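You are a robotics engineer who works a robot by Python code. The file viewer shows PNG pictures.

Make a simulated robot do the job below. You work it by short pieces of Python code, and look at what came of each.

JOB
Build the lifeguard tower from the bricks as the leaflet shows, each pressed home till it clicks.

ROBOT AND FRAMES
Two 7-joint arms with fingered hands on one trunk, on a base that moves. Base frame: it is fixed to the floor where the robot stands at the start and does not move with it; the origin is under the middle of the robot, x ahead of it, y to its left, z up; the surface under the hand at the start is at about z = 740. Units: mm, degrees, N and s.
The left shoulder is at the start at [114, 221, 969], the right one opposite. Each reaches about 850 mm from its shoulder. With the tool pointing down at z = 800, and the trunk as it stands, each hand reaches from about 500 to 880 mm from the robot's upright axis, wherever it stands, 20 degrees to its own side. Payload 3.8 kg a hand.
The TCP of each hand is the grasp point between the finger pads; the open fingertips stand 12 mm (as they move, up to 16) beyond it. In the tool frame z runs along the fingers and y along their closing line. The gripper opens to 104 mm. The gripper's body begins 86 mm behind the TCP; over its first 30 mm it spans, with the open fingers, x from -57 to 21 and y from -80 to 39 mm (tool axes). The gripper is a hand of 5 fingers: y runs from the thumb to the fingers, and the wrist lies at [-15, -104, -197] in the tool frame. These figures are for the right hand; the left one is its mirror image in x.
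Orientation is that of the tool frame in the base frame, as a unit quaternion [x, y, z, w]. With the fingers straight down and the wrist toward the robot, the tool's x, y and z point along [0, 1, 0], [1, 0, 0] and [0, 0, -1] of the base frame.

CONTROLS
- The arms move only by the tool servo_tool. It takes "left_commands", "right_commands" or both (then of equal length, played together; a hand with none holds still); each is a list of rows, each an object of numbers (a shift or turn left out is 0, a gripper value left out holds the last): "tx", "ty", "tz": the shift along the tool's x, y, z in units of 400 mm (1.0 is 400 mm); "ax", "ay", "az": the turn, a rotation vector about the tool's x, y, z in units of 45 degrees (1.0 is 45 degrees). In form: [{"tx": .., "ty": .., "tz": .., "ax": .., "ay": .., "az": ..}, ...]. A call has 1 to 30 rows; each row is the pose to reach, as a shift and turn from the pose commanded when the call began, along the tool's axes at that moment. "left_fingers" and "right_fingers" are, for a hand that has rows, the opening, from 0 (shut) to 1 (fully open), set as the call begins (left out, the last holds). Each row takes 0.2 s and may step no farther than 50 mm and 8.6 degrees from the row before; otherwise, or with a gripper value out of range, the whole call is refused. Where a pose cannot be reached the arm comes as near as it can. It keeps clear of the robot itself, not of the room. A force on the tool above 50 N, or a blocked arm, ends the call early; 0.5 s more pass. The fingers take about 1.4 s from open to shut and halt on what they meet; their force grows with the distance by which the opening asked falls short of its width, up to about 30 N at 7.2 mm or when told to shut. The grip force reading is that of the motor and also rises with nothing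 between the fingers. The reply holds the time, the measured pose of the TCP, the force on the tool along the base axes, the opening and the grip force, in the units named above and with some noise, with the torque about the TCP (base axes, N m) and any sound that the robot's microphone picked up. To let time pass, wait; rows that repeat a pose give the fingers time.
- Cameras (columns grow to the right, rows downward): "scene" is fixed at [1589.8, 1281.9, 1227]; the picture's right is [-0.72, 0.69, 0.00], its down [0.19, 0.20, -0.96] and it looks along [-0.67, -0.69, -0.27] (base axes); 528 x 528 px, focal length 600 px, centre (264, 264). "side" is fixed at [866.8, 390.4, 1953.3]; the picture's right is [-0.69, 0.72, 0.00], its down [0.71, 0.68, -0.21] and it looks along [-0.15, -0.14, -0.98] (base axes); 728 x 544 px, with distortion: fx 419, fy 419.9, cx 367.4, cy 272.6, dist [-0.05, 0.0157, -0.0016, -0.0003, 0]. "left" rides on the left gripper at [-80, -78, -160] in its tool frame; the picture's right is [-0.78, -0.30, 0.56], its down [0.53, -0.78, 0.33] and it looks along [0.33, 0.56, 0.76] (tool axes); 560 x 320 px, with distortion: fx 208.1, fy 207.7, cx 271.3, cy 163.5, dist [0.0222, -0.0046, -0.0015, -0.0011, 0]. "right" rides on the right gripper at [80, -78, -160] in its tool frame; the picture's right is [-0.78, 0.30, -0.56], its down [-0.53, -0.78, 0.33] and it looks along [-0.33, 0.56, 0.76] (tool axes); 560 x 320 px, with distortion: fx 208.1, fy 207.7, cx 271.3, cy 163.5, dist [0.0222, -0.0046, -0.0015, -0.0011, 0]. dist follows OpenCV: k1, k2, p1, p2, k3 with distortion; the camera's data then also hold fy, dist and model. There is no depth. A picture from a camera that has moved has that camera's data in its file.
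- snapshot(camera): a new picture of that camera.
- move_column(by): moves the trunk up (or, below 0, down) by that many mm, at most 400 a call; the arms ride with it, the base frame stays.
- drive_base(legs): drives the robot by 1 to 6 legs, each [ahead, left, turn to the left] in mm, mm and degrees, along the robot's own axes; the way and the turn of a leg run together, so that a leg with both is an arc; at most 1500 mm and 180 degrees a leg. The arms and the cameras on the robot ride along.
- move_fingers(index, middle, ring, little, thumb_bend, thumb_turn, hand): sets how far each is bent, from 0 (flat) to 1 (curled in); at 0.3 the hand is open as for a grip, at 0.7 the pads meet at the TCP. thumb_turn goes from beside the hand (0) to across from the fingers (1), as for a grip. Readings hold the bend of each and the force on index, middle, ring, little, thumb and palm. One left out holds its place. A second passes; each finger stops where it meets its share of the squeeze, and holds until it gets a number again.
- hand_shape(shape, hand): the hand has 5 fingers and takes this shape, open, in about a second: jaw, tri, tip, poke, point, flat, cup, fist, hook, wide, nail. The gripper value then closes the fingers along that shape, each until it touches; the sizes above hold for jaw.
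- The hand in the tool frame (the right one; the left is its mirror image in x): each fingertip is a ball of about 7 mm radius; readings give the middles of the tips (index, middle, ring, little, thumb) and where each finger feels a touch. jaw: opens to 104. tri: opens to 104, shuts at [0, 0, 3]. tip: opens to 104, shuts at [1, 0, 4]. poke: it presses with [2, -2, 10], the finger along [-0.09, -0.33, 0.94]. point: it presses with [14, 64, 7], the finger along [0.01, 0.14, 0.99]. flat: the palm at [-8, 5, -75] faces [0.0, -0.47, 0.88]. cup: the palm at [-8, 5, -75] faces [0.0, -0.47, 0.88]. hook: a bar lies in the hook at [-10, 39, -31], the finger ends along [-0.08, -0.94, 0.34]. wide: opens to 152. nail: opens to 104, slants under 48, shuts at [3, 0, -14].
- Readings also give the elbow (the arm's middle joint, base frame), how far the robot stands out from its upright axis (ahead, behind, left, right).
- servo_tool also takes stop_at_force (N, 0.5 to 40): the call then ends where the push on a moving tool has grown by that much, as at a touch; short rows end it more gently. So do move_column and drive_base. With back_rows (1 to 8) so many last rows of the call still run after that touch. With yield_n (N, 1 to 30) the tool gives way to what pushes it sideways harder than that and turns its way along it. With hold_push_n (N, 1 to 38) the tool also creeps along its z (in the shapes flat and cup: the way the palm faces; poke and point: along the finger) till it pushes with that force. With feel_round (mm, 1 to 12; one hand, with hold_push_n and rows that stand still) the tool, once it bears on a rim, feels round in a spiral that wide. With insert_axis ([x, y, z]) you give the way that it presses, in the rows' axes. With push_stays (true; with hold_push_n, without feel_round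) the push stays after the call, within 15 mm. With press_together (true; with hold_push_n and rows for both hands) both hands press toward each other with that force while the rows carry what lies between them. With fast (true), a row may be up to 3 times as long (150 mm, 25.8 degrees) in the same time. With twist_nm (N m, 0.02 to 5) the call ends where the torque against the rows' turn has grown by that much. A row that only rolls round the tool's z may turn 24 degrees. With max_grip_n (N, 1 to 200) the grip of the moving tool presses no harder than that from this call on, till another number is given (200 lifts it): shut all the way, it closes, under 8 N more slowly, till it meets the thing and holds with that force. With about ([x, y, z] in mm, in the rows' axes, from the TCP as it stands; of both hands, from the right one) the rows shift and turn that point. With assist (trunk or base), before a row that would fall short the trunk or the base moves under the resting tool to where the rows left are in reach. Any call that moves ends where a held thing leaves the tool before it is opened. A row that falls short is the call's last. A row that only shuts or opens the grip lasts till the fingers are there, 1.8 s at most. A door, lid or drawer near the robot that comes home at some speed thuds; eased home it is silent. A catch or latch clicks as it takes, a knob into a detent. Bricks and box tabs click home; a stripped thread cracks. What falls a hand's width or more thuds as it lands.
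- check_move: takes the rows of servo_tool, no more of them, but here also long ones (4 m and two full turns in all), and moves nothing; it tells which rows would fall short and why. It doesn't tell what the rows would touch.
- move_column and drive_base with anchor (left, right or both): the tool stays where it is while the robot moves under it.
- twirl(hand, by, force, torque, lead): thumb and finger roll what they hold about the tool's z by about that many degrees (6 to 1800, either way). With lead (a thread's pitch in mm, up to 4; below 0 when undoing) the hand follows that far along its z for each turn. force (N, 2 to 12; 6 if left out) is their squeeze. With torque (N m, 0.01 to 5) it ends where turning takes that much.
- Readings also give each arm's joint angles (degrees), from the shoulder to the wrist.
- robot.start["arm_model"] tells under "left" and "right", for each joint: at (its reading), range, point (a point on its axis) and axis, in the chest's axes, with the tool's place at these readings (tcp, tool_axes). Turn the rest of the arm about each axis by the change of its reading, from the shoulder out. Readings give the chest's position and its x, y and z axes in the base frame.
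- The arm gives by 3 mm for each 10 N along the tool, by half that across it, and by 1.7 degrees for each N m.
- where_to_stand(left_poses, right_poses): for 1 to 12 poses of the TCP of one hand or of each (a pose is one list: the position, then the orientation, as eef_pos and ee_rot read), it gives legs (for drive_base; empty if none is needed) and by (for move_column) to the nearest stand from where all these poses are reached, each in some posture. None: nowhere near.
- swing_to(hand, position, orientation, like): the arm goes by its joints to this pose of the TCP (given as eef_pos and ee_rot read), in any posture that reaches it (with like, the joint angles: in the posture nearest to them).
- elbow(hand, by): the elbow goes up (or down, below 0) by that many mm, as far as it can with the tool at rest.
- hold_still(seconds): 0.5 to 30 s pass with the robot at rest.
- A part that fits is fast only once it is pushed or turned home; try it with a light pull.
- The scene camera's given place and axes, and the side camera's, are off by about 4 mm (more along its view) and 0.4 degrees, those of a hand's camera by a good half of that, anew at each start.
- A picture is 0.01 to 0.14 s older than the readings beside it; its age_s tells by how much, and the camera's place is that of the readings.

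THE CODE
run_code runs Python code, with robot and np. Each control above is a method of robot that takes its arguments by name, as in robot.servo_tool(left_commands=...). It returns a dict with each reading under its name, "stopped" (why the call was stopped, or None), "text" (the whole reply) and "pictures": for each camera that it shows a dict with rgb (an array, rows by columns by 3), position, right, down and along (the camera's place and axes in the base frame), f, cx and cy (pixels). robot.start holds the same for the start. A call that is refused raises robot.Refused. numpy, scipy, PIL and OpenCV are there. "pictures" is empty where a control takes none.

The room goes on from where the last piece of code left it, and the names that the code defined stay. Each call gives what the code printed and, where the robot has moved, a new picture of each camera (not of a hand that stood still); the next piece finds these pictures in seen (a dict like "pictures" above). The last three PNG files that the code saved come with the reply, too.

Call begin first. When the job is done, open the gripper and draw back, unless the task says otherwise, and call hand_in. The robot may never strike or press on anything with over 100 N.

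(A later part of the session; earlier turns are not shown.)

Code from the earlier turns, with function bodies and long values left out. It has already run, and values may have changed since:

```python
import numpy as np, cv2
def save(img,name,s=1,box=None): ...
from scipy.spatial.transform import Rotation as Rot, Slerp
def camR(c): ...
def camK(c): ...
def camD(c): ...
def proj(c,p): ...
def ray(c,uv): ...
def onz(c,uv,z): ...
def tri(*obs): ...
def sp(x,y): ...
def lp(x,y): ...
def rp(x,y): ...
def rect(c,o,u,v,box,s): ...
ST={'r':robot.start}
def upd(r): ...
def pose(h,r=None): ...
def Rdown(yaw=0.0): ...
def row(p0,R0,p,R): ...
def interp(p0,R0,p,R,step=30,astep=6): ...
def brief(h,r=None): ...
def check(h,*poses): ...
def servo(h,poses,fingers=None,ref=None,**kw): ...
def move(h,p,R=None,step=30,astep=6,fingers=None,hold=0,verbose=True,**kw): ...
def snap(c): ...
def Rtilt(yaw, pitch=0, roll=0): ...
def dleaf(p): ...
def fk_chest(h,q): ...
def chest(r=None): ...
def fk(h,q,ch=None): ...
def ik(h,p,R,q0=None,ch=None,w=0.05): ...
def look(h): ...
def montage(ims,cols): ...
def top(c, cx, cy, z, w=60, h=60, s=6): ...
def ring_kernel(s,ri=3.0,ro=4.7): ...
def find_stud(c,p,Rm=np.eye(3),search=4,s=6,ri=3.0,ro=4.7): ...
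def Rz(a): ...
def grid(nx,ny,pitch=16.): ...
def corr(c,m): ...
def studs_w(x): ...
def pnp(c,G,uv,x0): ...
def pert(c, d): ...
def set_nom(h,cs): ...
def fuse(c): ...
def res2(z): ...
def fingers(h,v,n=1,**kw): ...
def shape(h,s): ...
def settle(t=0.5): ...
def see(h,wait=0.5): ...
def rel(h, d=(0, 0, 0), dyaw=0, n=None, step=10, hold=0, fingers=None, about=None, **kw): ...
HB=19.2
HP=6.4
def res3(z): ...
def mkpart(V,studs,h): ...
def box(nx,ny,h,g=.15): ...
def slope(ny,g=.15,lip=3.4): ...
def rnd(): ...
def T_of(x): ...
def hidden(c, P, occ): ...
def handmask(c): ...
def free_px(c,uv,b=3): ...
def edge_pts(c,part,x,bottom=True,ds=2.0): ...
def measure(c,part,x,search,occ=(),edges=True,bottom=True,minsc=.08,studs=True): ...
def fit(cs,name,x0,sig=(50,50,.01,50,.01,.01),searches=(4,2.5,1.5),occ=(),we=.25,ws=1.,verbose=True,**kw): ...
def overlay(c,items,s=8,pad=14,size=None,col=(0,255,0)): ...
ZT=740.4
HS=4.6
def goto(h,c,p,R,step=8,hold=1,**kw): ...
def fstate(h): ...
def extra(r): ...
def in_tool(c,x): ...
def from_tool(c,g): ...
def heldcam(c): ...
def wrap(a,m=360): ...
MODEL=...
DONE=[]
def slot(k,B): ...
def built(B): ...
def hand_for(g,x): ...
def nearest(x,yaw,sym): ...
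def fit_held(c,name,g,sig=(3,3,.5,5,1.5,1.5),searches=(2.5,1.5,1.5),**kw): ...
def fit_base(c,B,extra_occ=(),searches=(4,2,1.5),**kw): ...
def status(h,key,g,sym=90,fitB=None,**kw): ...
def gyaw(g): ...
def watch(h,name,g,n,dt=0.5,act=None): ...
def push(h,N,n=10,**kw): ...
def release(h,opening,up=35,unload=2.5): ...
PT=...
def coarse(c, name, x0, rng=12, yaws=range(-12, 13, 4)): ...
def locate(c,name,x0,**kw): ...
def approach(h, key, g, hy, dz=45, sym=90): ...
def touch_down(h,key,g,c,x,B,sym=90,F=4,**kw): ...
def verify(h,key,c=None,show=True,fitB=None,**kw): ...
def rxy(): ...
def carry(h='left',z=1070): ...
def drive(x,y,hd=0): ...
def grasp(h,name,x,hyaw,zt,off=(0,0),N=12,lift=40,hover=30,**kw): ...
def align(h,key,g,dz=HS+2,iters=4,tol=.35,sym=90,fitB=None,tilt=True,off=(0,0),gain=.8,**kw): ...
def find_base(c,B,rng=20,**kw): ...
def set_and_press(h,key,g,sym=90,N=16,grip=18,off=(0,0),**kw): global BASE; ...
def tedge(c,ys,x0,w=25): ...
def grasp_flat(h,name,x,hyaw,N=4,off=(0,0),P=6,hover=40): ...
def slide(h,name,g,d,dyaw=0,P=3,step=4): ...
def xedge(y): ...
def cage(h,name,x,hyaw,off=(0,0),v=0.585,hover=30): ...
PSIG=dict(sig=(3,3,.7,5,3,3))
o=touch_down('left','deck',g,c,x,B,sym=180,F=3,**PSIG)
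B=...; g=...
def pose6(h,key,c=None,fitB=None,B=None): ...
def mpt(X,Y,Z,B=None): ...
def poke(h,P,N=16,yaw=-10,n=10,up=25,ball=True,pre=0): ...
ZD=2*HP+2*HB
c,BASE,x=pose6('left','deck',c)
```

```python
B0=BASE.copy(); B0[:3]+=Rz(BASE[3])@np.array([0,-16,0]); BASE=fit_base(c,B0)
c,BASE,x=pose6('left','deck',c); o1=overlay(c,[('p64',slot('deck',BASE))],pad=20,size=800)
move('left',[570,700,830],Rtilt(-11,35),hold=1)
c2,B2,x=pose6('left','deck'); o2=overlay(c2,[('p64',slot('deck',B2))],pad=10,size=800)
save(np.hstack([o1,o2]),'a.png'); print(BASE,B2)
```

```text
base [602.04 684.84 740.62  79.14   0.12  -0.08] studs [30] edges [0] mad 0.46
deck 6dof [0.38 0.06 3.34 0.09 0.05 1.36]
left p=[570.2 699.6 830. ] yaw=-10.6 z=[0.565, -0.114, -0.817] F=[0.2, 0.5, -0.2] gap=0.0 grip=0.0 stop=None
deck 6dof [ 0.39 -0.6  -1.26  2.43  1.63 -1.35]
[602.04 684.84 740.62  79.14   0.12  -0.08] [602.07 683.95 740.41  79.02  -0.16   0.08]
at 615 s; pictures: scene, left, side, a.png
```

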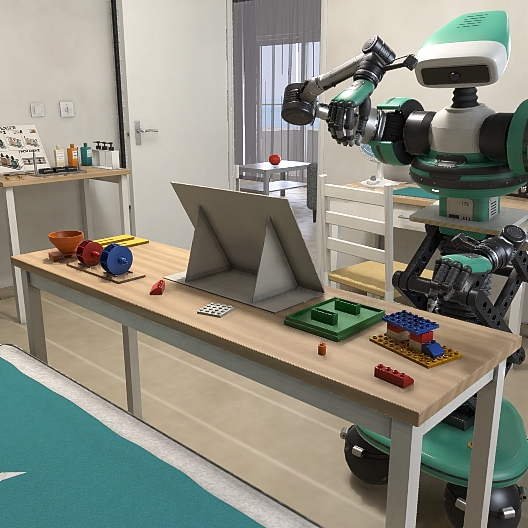

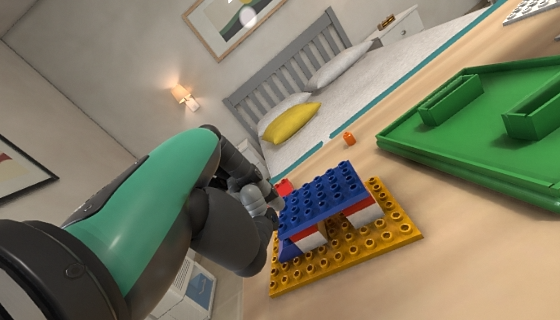

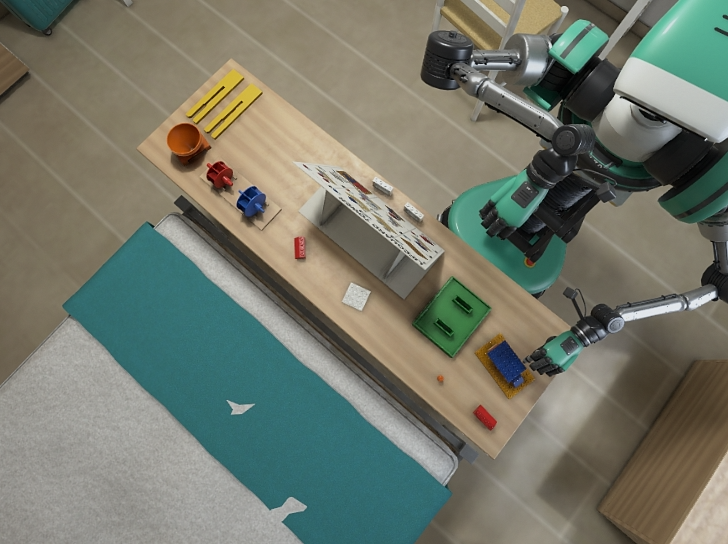

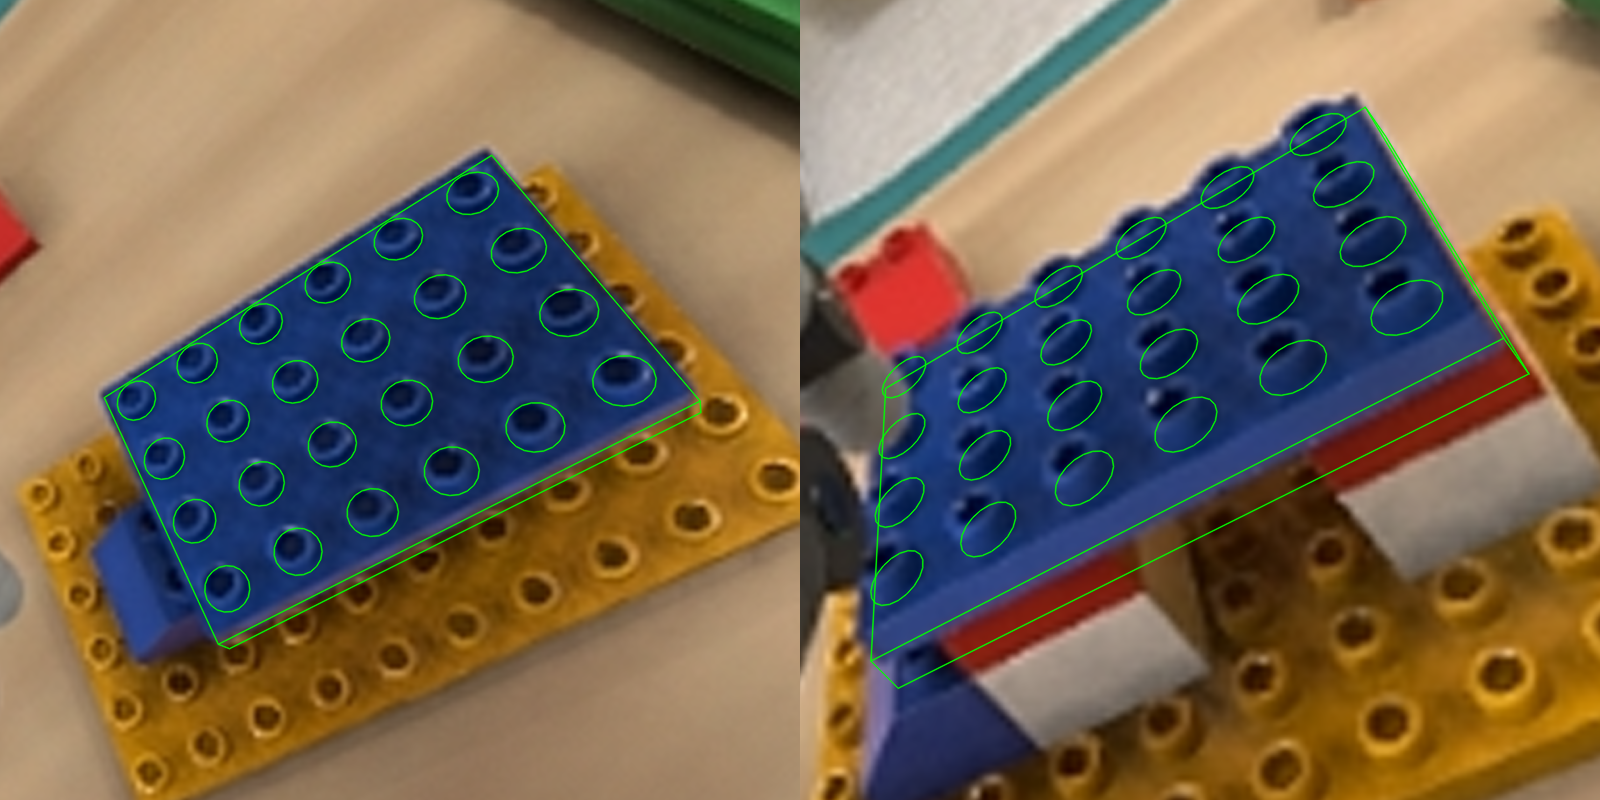

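```python
def reframe(c,B):
    # express the camera in the model's frame, as if the base lay at the origin
    t,R=T_of(B); d=dict(c); d['position']=R.T@(c['position']-t)
    for k in('right','down','along'): d[k]=R.T@c[k]
    d['mask']=handmask(c); return d
B00=np.zeros(6)
def multi(views,key,z0=0,sig=(3,3,5,3,5,5),**kw):
    cs=[reframe(c,B) for c,B in views]; t=slot(key,B00); occ=[(PT[MODEL[k][0]],slot(k,B00)) for k in DONE if k!=key]
    x=fit(cs,MODEL[key][0],t+[0,0,z0,0,0,0],sig=sig,searches=(2.5,2,1.5),occ=occ,verbose=False,**kw); print(key,'model frame (X,Y,Z,yaw,tiltX,tiltY)',x-t); return cs,x
move('left',[640,760,850],Rtilt(-75,25),hold=1)
c3=see('left'); B3=fit_base(c3,BASE)
cs,x=multi([(c,BASE),(c2,B2),(c3,B3)],'deck',3.5)
multi([(c,BASE),(c2,B2),(c3,B3)],'deck',3.5,edges=False); multi([(c,BASE),(c2,B2),(c3,B3)],'deck',3.5,studs=False,we=1)
save(np.hstack([overlay(cs[i],[('p64',x)],pad=10,size=800) for i in(1,2)]),'a.png')
```

```text
left p=[639.4 759.1 850.8] yaw=-75.0 z=[0.103, -0.408, -0.907] F=[-0.8, 0.0, -0.1] gap=0.0 grip=0.1 stop=None
base [602.17 684.46 740.5   79.04  -0.02  -0.1 ] studs [28] edges [0] mad 0.46
deck model frame (X,Y,Z,yaw,tiltX,tiltY) [ 0.1  -0.3   3.56  0.25  1.57 -0.14]
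deck model frame (X,Y,Z,yaw,tiltX,tiltY) [ 0.1  -0.38  3.43  0.13  1.06 -0.03]
deck model frame (X,Y,Z,yaw,tiltX,tiltY) [ 0.19 -0.39  3.71  0.36  1.88 -0.35]
at 618 s; pictures: scene, left, side, a.png
```

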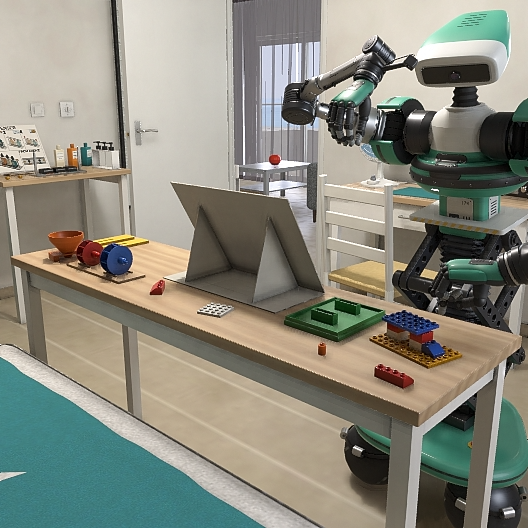

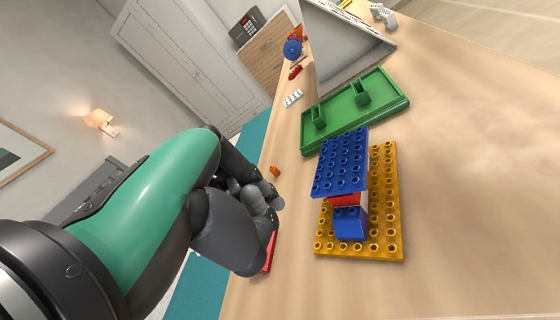

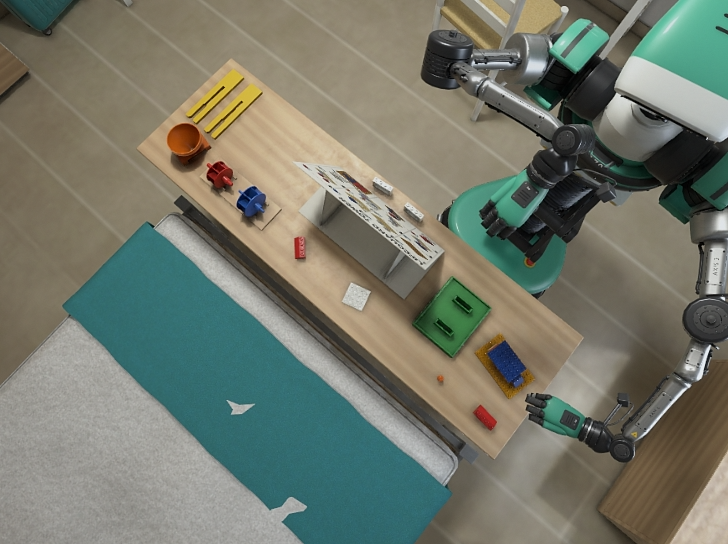

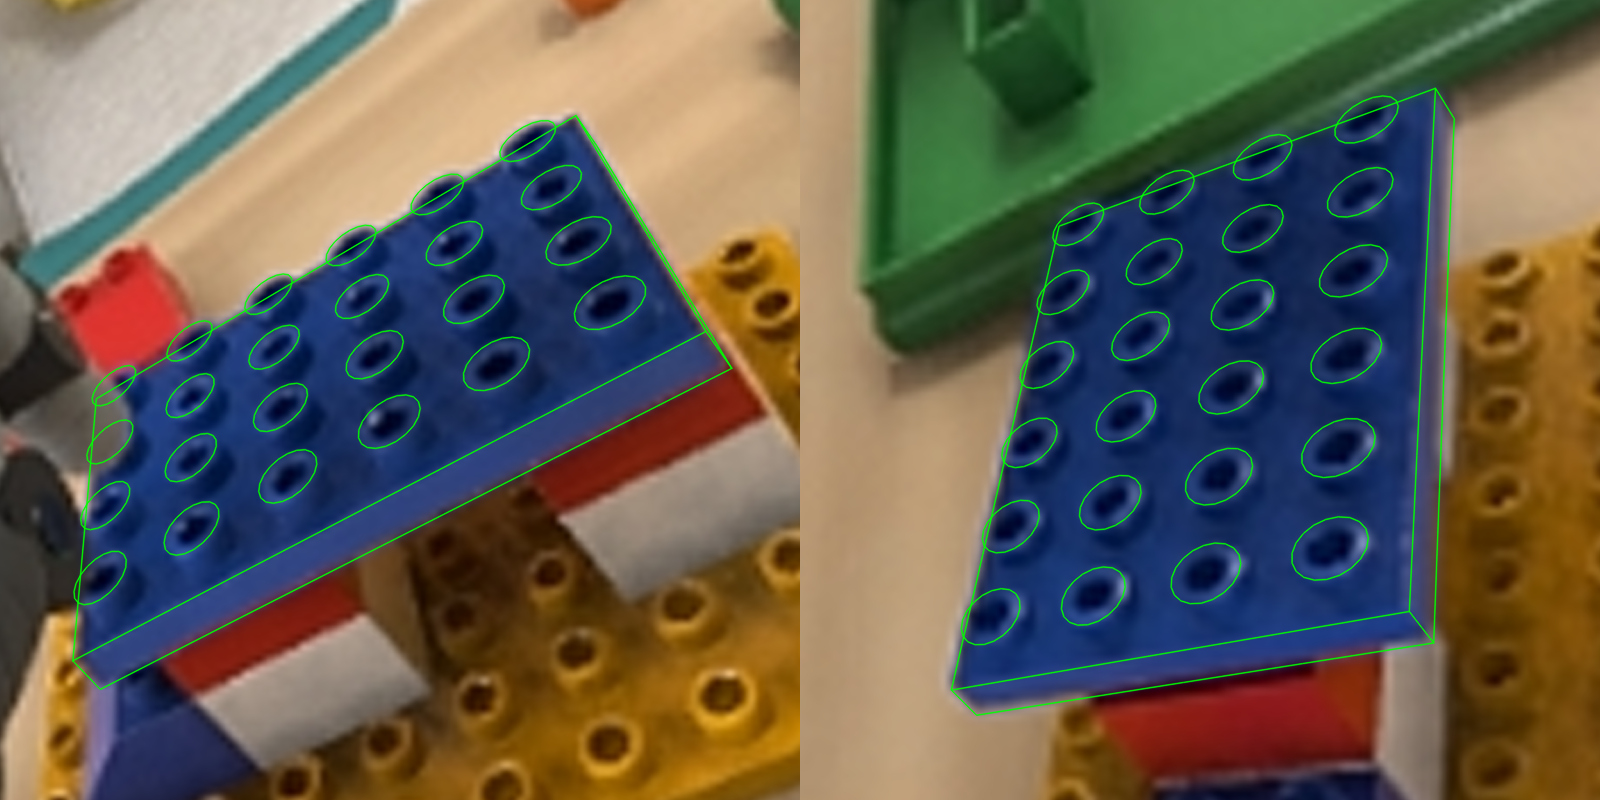

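```python
def unload(h,steps=(10,4,1.5)):
    p,R=pose(h); ax=[float(v) for v in R.T@np.array([0,0,-1.])]; t=''
    for f in steps:
        if ST['r'][h+'_contact_force'][2]>f+1.5: t+=upd(robot.servo_tool(**{h+'_commands':[dict(tx=0.)]*6},hold_push_n=float(f),insert_axis=ax))['text']
    return t
def press3(h,P,N,yaw=-11,n=10,up=25,pre=4,off=(0,0)):
    # closed tri fingertips on the stud tops round P (P on the part's top face)
    c=see(h); R=Rdown(yaw); tip=np.array([off[0],off[1],12.]); p=np.array(P)+[0,0,HS+5+pre]-R@tip
    r=goto(h,c,p,R,step=8,stop_at_force=4)
    if r['stopped']: print('STOP',r['stopped']); return r
    c=see(h); d=p-c['tcp'][0]
    if np.hypot(*d[:2])>1: goto(h,c,c['tcp'][0]+.7*d,R,stop_at_force=4)
    r=rel(h,(0,0,-10-pre),step=1,stop_at_force=3); print('touch: rel',(pose(h)[0]+pose(h)[1]@tip-P),extra(r)[:40],'CLICK' if 'click' in r['text'] else '')
    for f in np.atleast_1d(N):
        r=push(h,float(f),n); print('   rel',(pose(h)[0]+pose(h)[1]@tip-P),ST['r'][h+'_finger forces'])
        if 'click' in r['text']: break
    t=unload(h); print('click on unload' if 'click' in t else '')
    rel(h,(0,0,6),step=1.5); rel(h,(0,0,up-6),step=6)
    return r
move('left',[590,700,860],Rdown(-11)); shape('left','tri'); fingers('left',0.04,5); print(fstate('left'))
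c=see('left'); BASE=fit_base(c,BASE)
r=press3('left',mpt(2,3,ZD),[15,22,30])
move('left',[590,740,850],Rdown(-11),hold=1)
c=see('left'); BASE=fit_base(c,BASE,searches=(6,3,1.5)); c,BASE,x=pose6('left','deck',c)
save(overlay(c,[('p64',slot('deck',BASE))],pad=20,size=1000),'a.png')
```

```text
left p=[591.2 700.8 860.5] yaw=-10.8 z=[0.006, -0.008, -1.0] F=[0.4, 0.2, -0.1] gap=0.0 grip=0.0 stop=None
gap 2.6 grip 0.0 ff [0.0, 0.0, 0.0, 0.0, 0.0, 0.0] tips [[-8.5, 8.9, 4.0], [9.7, 9.0, 3.9], [24.9, -5.9, -55.4], [35.7, -8.2, -61.4], [0.3, -10.0, 2.5]] touch None F [0.5, -0.5, -0.2] M [-0.02, -0.01, 0.02]
base [602.1  684.03 740.69  79.05  -0.02  -0.05] studs [18] edges [0] mad 0.27
touch: rel [-0.83 47.26 30.2 ]  
push 15.0 left p=[592.2 684.9 806.1] yaw=-12.1 z=[0.016, -0.007, -1.0] F=[-0.3, 0.6, 14.1] gap=4.8 grip=0.0 stop=None | 
   rel [-0.59 47.91  2.5 ] [1.2, 12.9, 0.1, 0.1, 0.3, 0.1]
push 22.0 left p=[590.4 684.8 806.4] yaw=-12.0 z=[0.022, -0.005, -1.0] F=[-3.8, 1.3, 21.7] gap=4.5 grip=0.0 stop=None | 
   rel [-2.32 47.84  2.8 ] [1.3, 20.2, 0.0, 0.0, 0.9, 0.1]
push 30.0 left p=[590.  685.1 806.1] yaw=-11.9 z=[0.027, -0.004, -1.0] F=[-5.3, 1.2, 30.3] gap=5.4 grip=0.0 stop=None | 
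   rel [-2.66 48.15  2.5 ] [0.1, 23.0, 0.0, 0.0, 7.3, 0.0]

left p=[589.9 739.5 848.6] yaw=-11.4 z=[0.002, 0.001, -1.0] F=[0.5, -0.4, 0.2] gap=6.2 grip=0.0 stop=None
base [609.55 682.51 740.15  78.96  -0.    -0.01] studs [17] edges [0] mad 0.3
deck 6dof [ 0.52 -0.01  1.64  0.09 -1.51 -5.42]
at 649 s; pictures: scene, left, side, a.png
```

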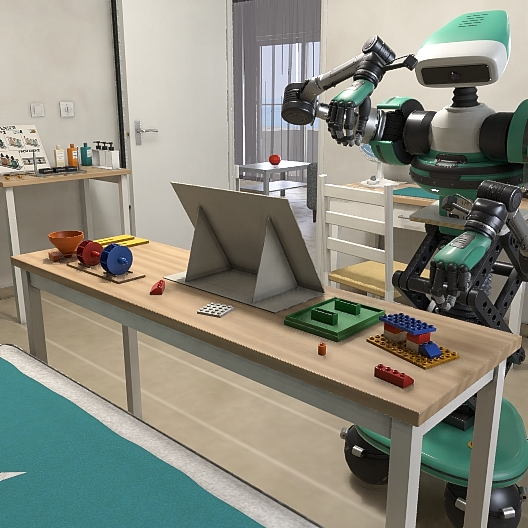

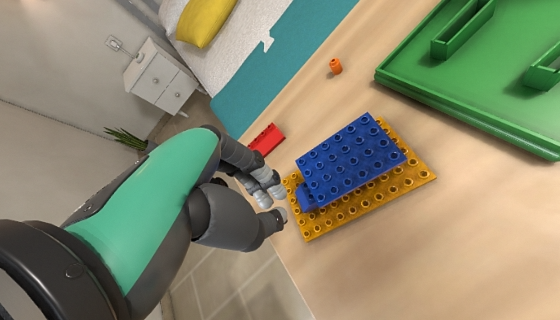

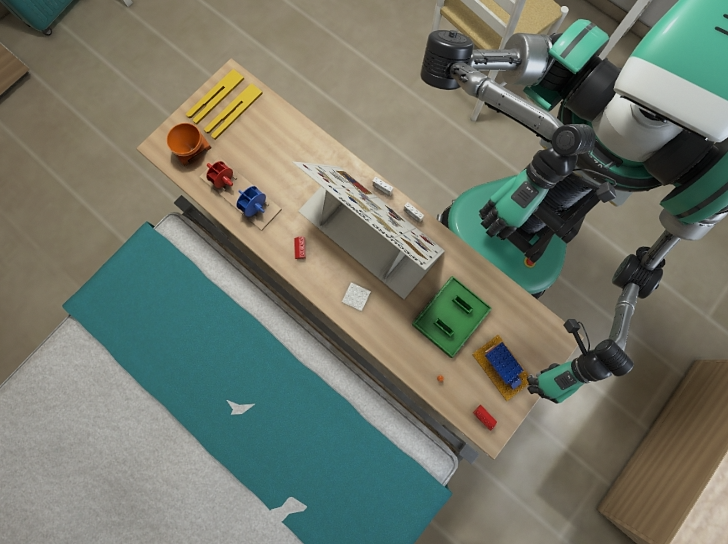

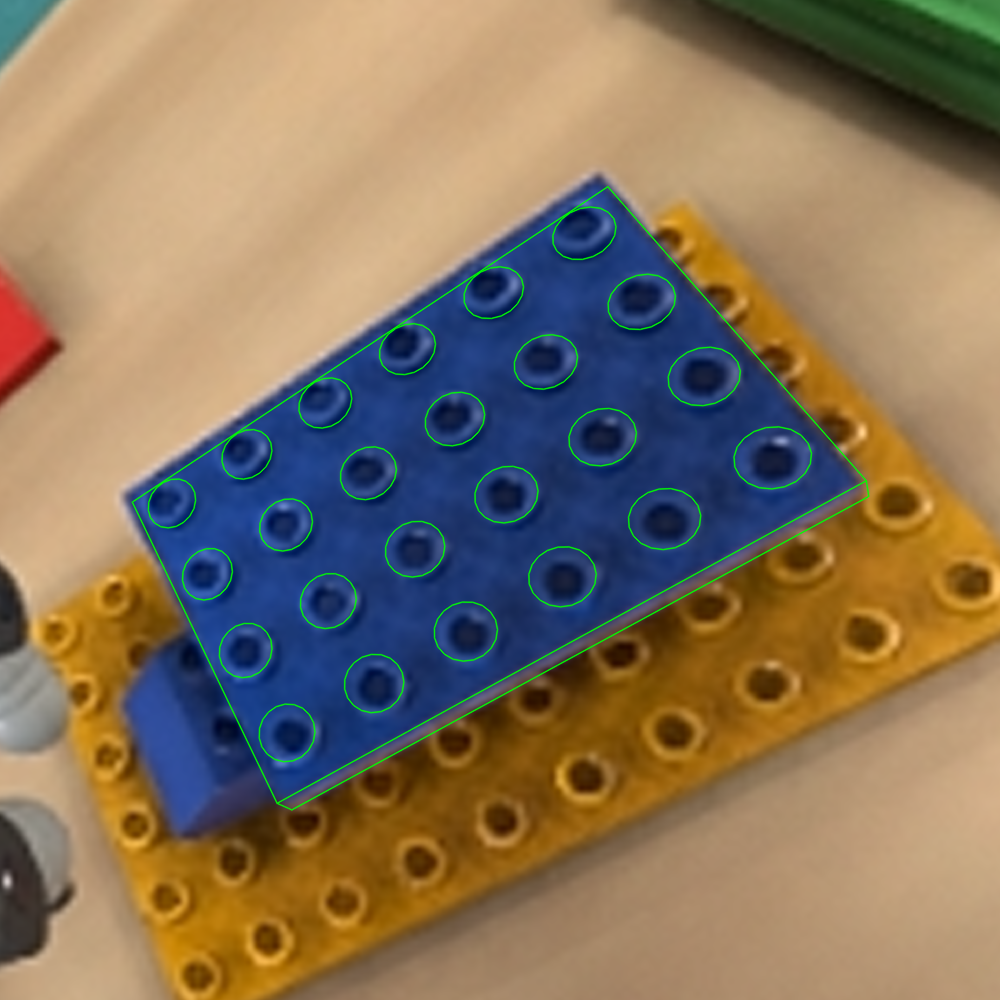

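```python
print(ST['r']['left_joint angles'],ST['r']['left_elbow'],ST['r']['chest position'])
print(check('left',(mpt(2,3,ZD+26),Rdown(-11))))
r=upd(robot.elbow(hand='left',by=100)); print(r['left_joint angles'],r['left_elbow'],extra(r),brief('left'))
print(check('left',(mpt(2,3,ZD+26),Rdown(-11))))
```

```text
[31.4, 14.3, 3.8, 102.6, -158.3, 89.0, 169.9] [206.8, 758.9, 879.5] [35.1, 466.3, 1136.8]
left hand would fall short: row 1 (row 1: joint 5, 7 at its end (1 is at the shoulder); short by 59.0 mm and 1.0 degrees; another posture of the arm reaches the last pose; with assist the robot looks for a place from which the rows are in reach)
left fingertips at the last pose, as now bent (base frame): [[608.0, 626.0, 815.0], [611.0, 643.0, 815.0], [599.0, 662.0, 874.0], [600.0, 673.0, 881.0], [591.0, 638.0, 816.0]]
[31.4, 14.3, 3.8, 102.6, -158.3, 89.0, 169.9] [206.8, 758.9, 879.5] left hand out of reach, approached as far as the arm can: row 1 left p=[590.  739.4 848.3] yaw=-11.4 z=[0.002, 0.001, -1.0] F=[-0.1, -0.2, 0.1] gap=6.2 grip=0.0 stop=None
left hand would fall short: row 1 (row 1: joint 5, 7 at its end (1 is at the shoulder); short by 59.0 mm and 1.0 degrees; another posture of the arm reaches the last pose; with assist the robot looks for a place from which the rows are in reach)
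left fingertips at the last pose, as now bent (base frame): [[608.0, 626.0, 815.0], [611.0, 643.0, 815.0], [599.0, 662.0, 874.0], [600.0, 673.0, 881.0], [591.0, 638.0, 816.0]]
at 649 s; pictures: scene, side
```

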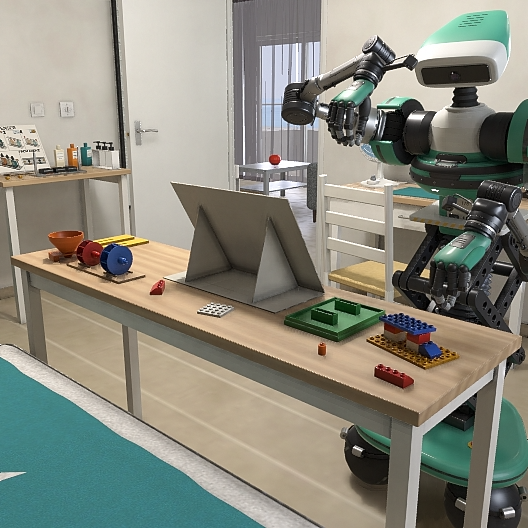

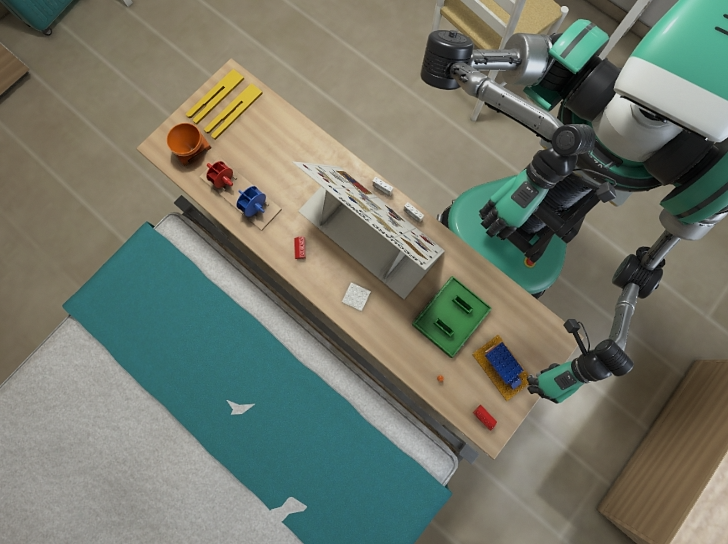

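```python
class Short(Exception): pass
def servo(h,poses,fingers=None,ref=None,**kw):
    p0,R0=ref if ref is not None else pose(h)
    a={h+'_commands':[row(p0,R0,np.array(p,float),R) for p,R in poses]}
    if fingers is not None: a[h+'_fingers']=float(fingers)
    r=upd(robot.servo_tool(**a,**kw))
    if 'out of reach' in r['text'] or 'short' in extra(r): raise Short(extra(r)+' '+brief(h)+str(r[h+'_joint angles']))
    return r
print(check('left',([560,790,1000],Rdown(-11))))
move('left',[560,790,1000],Rdown(-11))
def quat(R): return [float(v) for v in Rot.from_matrix(R).as_quat()]
q,e=ik('left',np.array([560,790,1010.]),Rdown(-11),q0=[45,55,-20,100,50,-80,15]); print(q,e)
r=upd(robot.swing_to(hand='left',position=[560,790,1010],orientation=quat(Rdown(-11)),like=[float(v) for v in q])); print(brief('left'),r['left_joint angles'],extra(r))
```

```text
every row is in reach
left fingertips at the last pose, as now bent (base frame): [[567.0, 781.0, 997.0], [570.0, 798.0, 997.0], [558.0, 817.0, 1056.0], [559.0, 828.0, 1063.0], [550.0, 793.0, 998.0]]
left p=[ 559.5  790.7 1002.2] yaw=-10.7 z=[-0.002, -0.004, -1.0] F=[0.4, -0.1, 0.4] gap=6.3 grip=0.1 stop=None
[ 51.31  56.11 -15.46 106.82  61.68 -89.74  13.53] 0.00012893921990238683
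left p=[ 560.3  789.7 1010.1] yaw=-10.9 z=[-0.004, -0.001, -1.0] F=[0.3, 0.4, 0.9] gap=6.3 grip=0.0 stop=None [55.7, 62.0, -23.1, 106.7, 66.6, -84.8, 16.1]
at 656 s; pictures: scene, left, side
```

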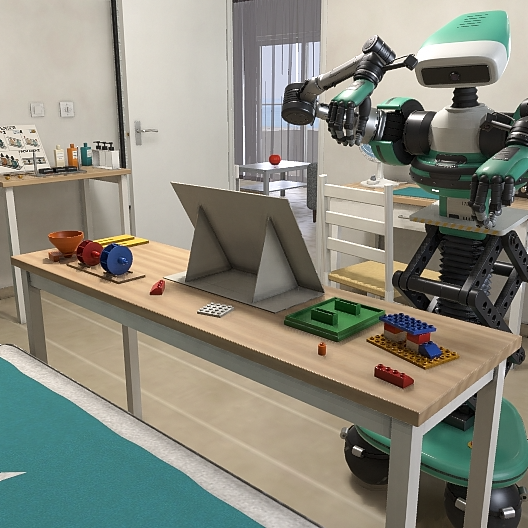

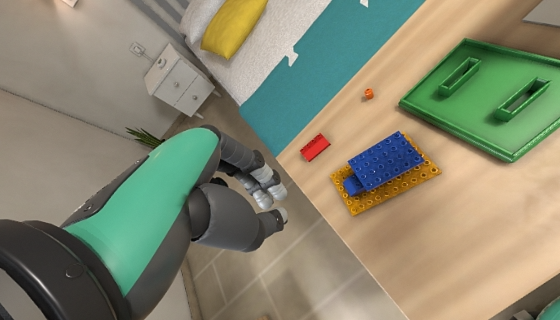

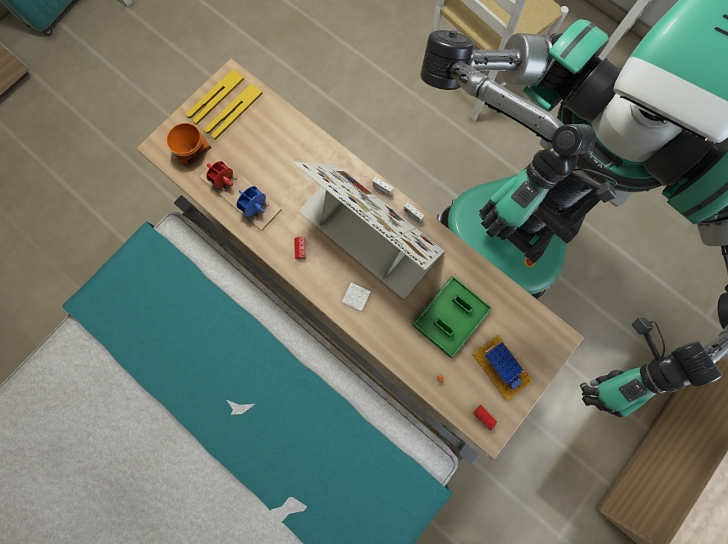

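```python
def Rpoke(h,yaw):
    f=np.array([0.09 if h=='left' else -0.09,-0.33,0.94]); f/=np.linalg.norm(f); R0=Rdown(yaw); a=R0@f; b=np.array([0,0,-1.]); ax=np.cross(a,b)
    return Rot.from_rotvec(ax/np.linalg.norm(ax)*np.arccos(a@b)).as_matrix()@R0
def poke(h,P,N=16,yaw=-11,n=10,up=30,pre=3):
    R=Rpoke(h,yaw); tip=np.array([-1.6 if h=='left' else 1.6,1.0,3.0]); dz=np.array([0,0,7.4])
    p=np.array(P)+dz+[0,0,HS+5+pre]-R@tip
    r=move(h,p+[0,0,12],R,step=20,hold=1,verbose=False,stop_at_force=4)
    if r['stopped']: print('STOP',r['stopped']); return r
    c=see(h); r=goto(h,c,p,R,step=6,stop_at_force=4)
    if r['stopped']: print('STOP',r['stopped']); return r
    c=see(h); d=p-c['tcp'][0]
    if np.linalg.norm(d)>4: raise Short(str(d))
    if np.hypot(*d[:2])>1: goto(h,c,c['tcp'][0]+.7*d,R,stop_at_force=4)
    ball=lambda: pose(h)[0]+pose(h)[1]@np.array(ST['r'][h+'_fingertips'][0])-P-dz
    r=rel(h,(0,0,-14-pre),step=1,stop_at_force=3); print('touch: tip rel',ball(),extra(r)[:40],'CLICK' if 'click' in r['text'] else '')
    if not r['stopped']: print('no touch'); rel(h,(0,0,up),step=5); return r
    for f in np.atleast_1d(N):
        r=push(h,float(f),n); print('   tip rel',ball(),ST['r'][h+'_finger forces'])
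        if 'click' in r['text']: break
    t=unload(h); print('click on unload' if 'click' in t else '')
    rel(h,(0,0,6),step=1.5); rel(h,(0,0,up-6),step=6)
    return r
def survey(key,z0=1,p=None):
    global BASE
    move('left',mpt(8.5,3.3,0)*[1,1,0]+[0,0,ZT+MODEL[key][3]+65] if p is None else p,Rdown(-11),hold=1,verbose=False,stop_at_force=5)
    c=see('left'); BASE=fit_base(c,BASE,searches=(7,3,1.5)); cs,x=multi([(c,BASE)],key,z0,sig=(.4,.4,5,2,5,5))
    save(overlay(cs[0],[(MODEL[key][0],slot(key,B00)),('base',B00)][:1],pad=30,size=900),'a.png'); return c,x
shape('left','poke'); move('left',[600,740,860],Rdown(-11)); settle(1)
c,x=survey('deck')
r=poke('left',mpt(3,2,ZD),[12,20])
c,x=survey('deck')
```

```text
left p=[600.6 739.5 859.7] yaw=-11.0 z=[0.0, 0.003, -1.0] F=[-0.4, 0.5, 0.8] gap=0.1 grip=0.1 stop=None
base [610.09 682.48 740.26  78.97  -0.02   0.03] studs [18] edges [0] mad 0.3
deck model frame (X,Y,Z,yaw,tiltX,tiltY) [ 0.02 -0.44  1.78  0.19 -5.72  0.15]
touch: tip rel [-0.36 -1.18  5.43] stopped in row 10 (left hand): the force 
push 12.0 left p=[617.5 648.  802.9] yaw=-10.1 z=[0.32, -0.157, -0.934] F=[1.7, -0.9, 11.4] gap=0.1 grip=0.0 stop=None | 
   tip rel [ 0.07 -2.74  1.81] [11.9, 0.0, 0.0, 0.0, 0.1, 0.0]
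push 20.0 left p=[620.5 648.2 803.4] yaw=-9.9 z=[0.331, -0.16, -0.93] F=[1.3, 1.1, 21.5] gap=0.1 grip=0.0 stop=None | 
   tip rel [ 3.08 -2.88  1.97] [21.5, 0.0, 0.1, 0.0, 0.0, 0.0]

base [605.1  682.95 740.66  78.53   0.08  -0.1 ] studs [27] edges [0] mad 0.43
deck model frame (X,Y,Z,yaw,tiltX,tiltY) [ 0.14 -0.53  0.35  0.1   3.86  0.09]
at 686 s; pictures: scene, left, side, a.png
```

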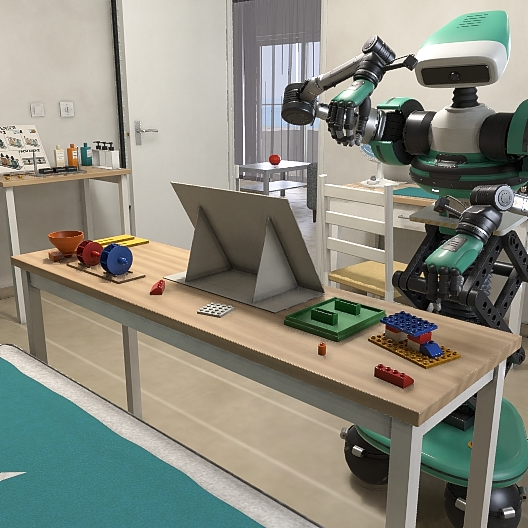

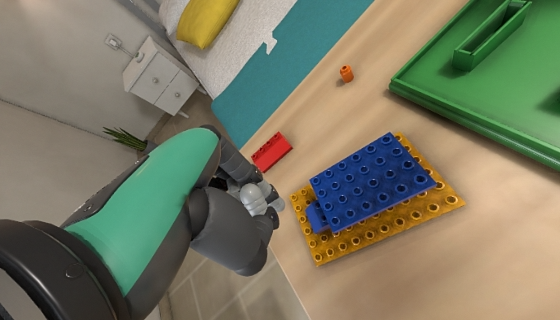

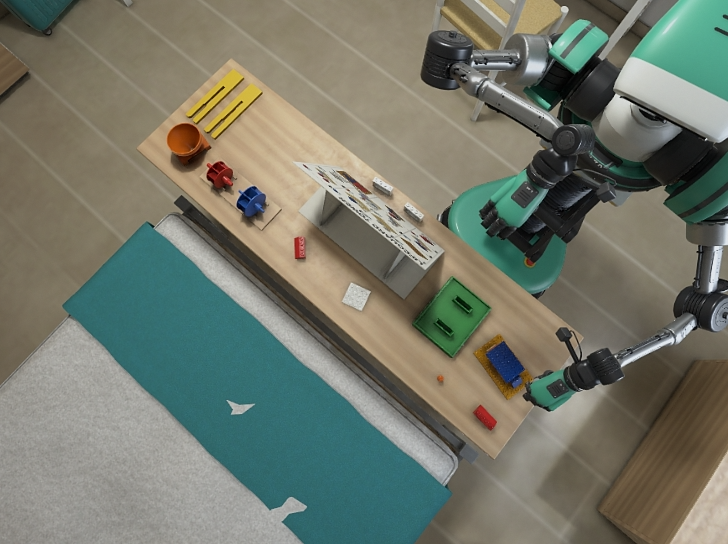

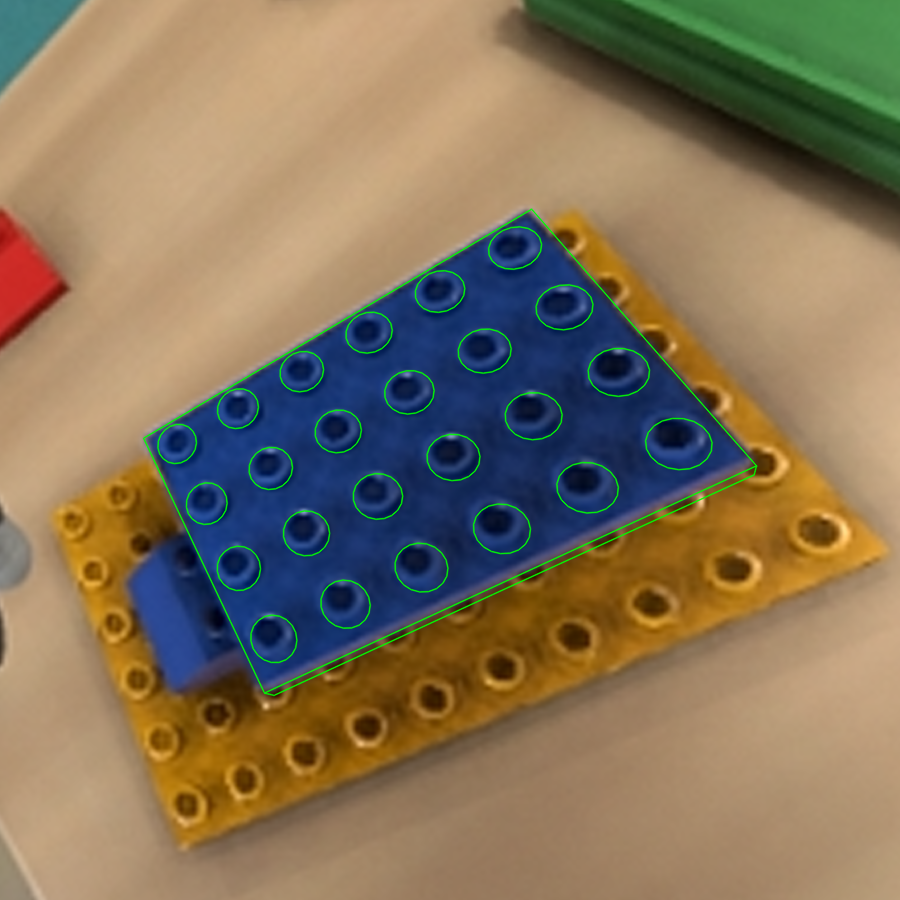

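```python
r=poke('left',mpt(2,3,ZD),[14,22])
c,x=survey('deck',0.3)
if 'click' not in r['text']:
    r=poke('left',mpt(6,3,ZD),[14,22])
    c,x=survey('deck',0.3)
```

```text
touch: tip rel [-0.19 -0.92 -1.26] stopped in row 16 (left hand): the force 
push 14.0 left p=[595.5 637.1 800.5] yaw=-10.2 z=[0.32, -0.16, -0.934] F=[2.2, 0.8, 11.0] gap=0.1 grip=0.1 stop=None | 
   tip rel [-0.25 -1.07 -1.07] [12.4, 0.1, 0.0, 0.0, 0.0, 0.1]
push 22.0 left p=[593.8 637.8 798.9] yaw=-10.1 z=[0.331, -0.158, -0.93] F=[-4.7, 0.9, 22.6] gap=0.1 grip=0.1 stop=None | 
   tip rel [ 0.53 -1.28 -2.41] [26.0, 0.0, 0.0, 0.1, 0.1, 0.0]

base [604.85 682.61 740.55  78.37   0.01  -0.  ] studs [18] edges [0] mad 0.34
deck model frame (X,Y,Z,yaw,tiltX,tiltY) [ 0.1  -0.45  0.1   0.09  0.33 -0.48]
touch: tip rel [ 0.47  1.07 -1.2 ] stopped in row 16 (left hand): the force 
push 14.0 left p=[607.5 700.1 799.4] yaw=-10.2 z=[0.32, -0.154, -0.935] F=[-1.3, 0.9, 14.6] gap=0.1 grip=0.1 stop=None | heard: click
   tip rel [ 0.01 -0.35 -2.79] [14.6, 0.0, 0.0, 0.0, 0.0, 0.0]

base [603.85 681.76 739.47  78.6    0.08  -0.06] studs [23] edges [0] mad 0.31
deck model frame (X,Y,Z,yaw,tiltX,tiltY) [ 0.17 -0.39 -0.27  0.02  0.56  0.24]
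at 734 s; pictures: scene, left, side, a.png
```

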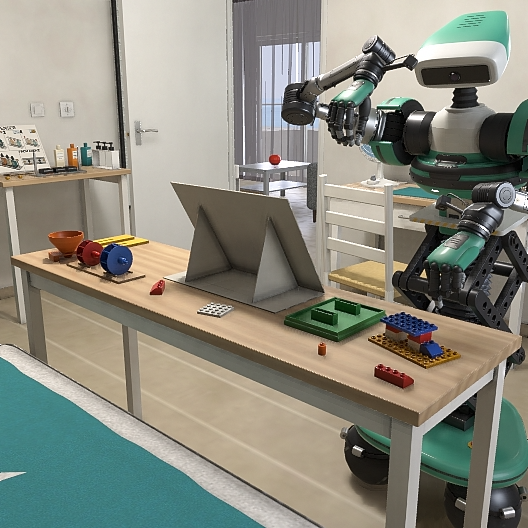

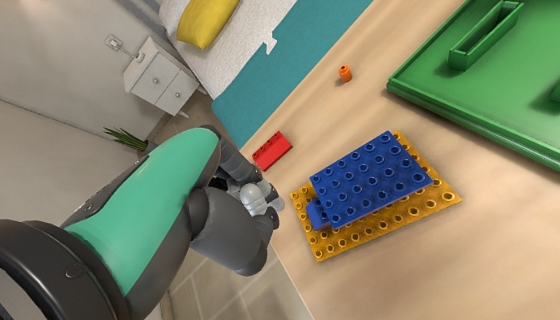

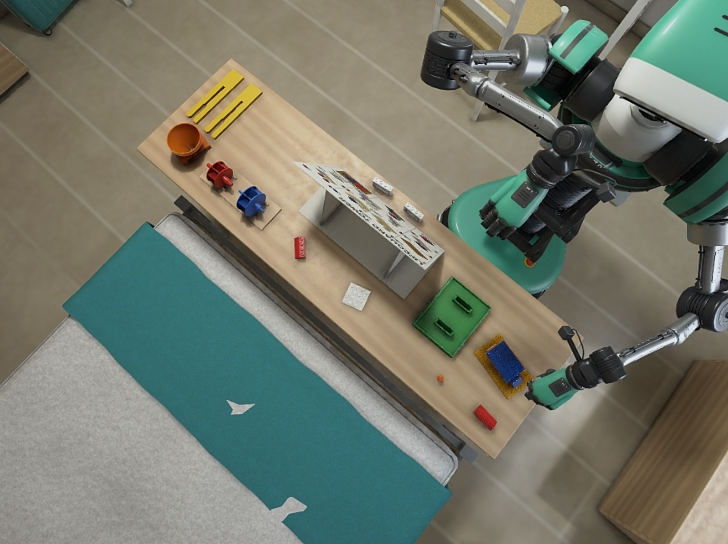

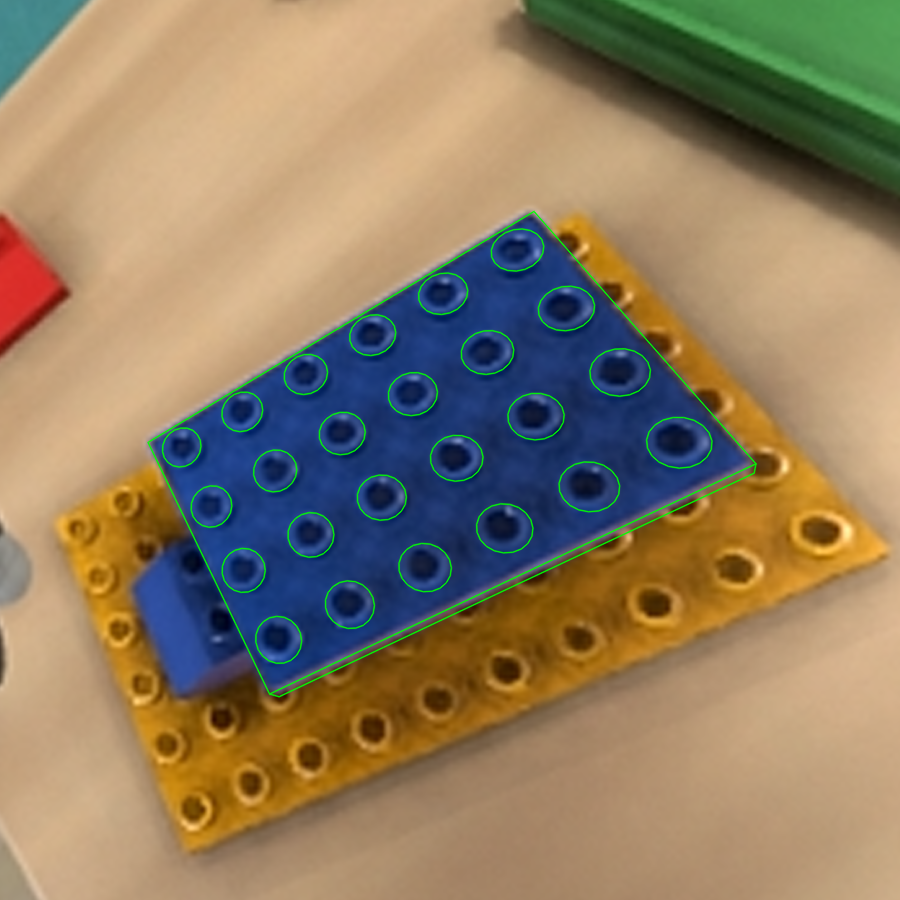

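```python
r=poke('left',mpt(2,3,ZD),[16])
c,x=survey('deck',0.)
rel('left',(0,0,40)); carry(); shape('left','tri'); fingers('left',0.3)
drive(0,-80)
print(check('left',([400,190,900],Rdown(0)),([420,230,850],Rtilt(0,20))))
move('left',[410,200,900],Rdown(0),hold=1); cw1=see('left'); print(ST['r']['left_joint angles'])
move('left',[420,215,845],Rtilt(0,20),hold=1); cw2=see('left'); print(ST['r']['left_joint angles'])
save(cw2['rgb'],'a.png',3)
save(top(cw1,455,130,ZT+43,110,30,6),'b.png')
```

```text
touch: tip rel [-0.7  -1.11  2.73] stopped in row 13 (left hand): the force 
push 16.0 left p=[593.1 635.8 803.9] yaw=-10.1 z=[0.322, -0.156, -0.934] F=[-0.5, 1.5, 16.2] gap=0.1 grip=0.0 stop=None | 
   tip rel [ 0.71 -1.    2.39] [16.7, 0.1, 0.0, 0.1, 0.0, 0.0]

base [603.89 681.58 741.16  78.79   0.03   0.01] studs [19] edges [0] mad 0.42
deck model frame (X,Y,Z,yaw,tiltX,tiltY) [ 0.08 -0.45 -0.23  0.09  0.44  0.12]
left p=[ 436.   756.8 1069. ] yaw=0.3 z=[-0.004, 0.001, -1.0] F=[0.6, 0.2, -0.2] gap=0.1 grip=0.1 stop=None
at [  3. -75.   0.] None 
left hand would fall short: row 2 (row 2: joint 4 at its end (1 is at the shoulder); short by 67.0 mm and 20.0 degrees; another posture of the arm reaches the last pose; with assist the robot looks for a place from which the rows are in reach)
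left fingertips at the last pose, as now bent (base frame): [[442.0, 222.0, 854.0], [442.0, 240.0, 854.0], [394.0, 256.0, 900.0], [391.0, 268.0, 906.0], [398.0, 231.0, 839.0]]
left p=[408.8 200.1 899.6] yaw=0.2 z=[-0.004, 0.001, -1.0] F=[0.7, 0.0, 0.1] gap=31.1 grip=0.0 stop=None
[-3.4, 62.9, 12.0, 141.9, 47.2, -81.4, 40.3]
left p=[420.7 215.4 845.7] yaw=-0.4 z=[0.344, 0.0, -0.939] F=[-0.2, -0.5, -0.2] gap=31.1 grip=0.0 stop=None
[-28.7, 43.2, 17.3, 142.9, 18.6, -50.3, 31.9]
at 774 s; pictures: scene, right, left, side, a.png, b.png
```

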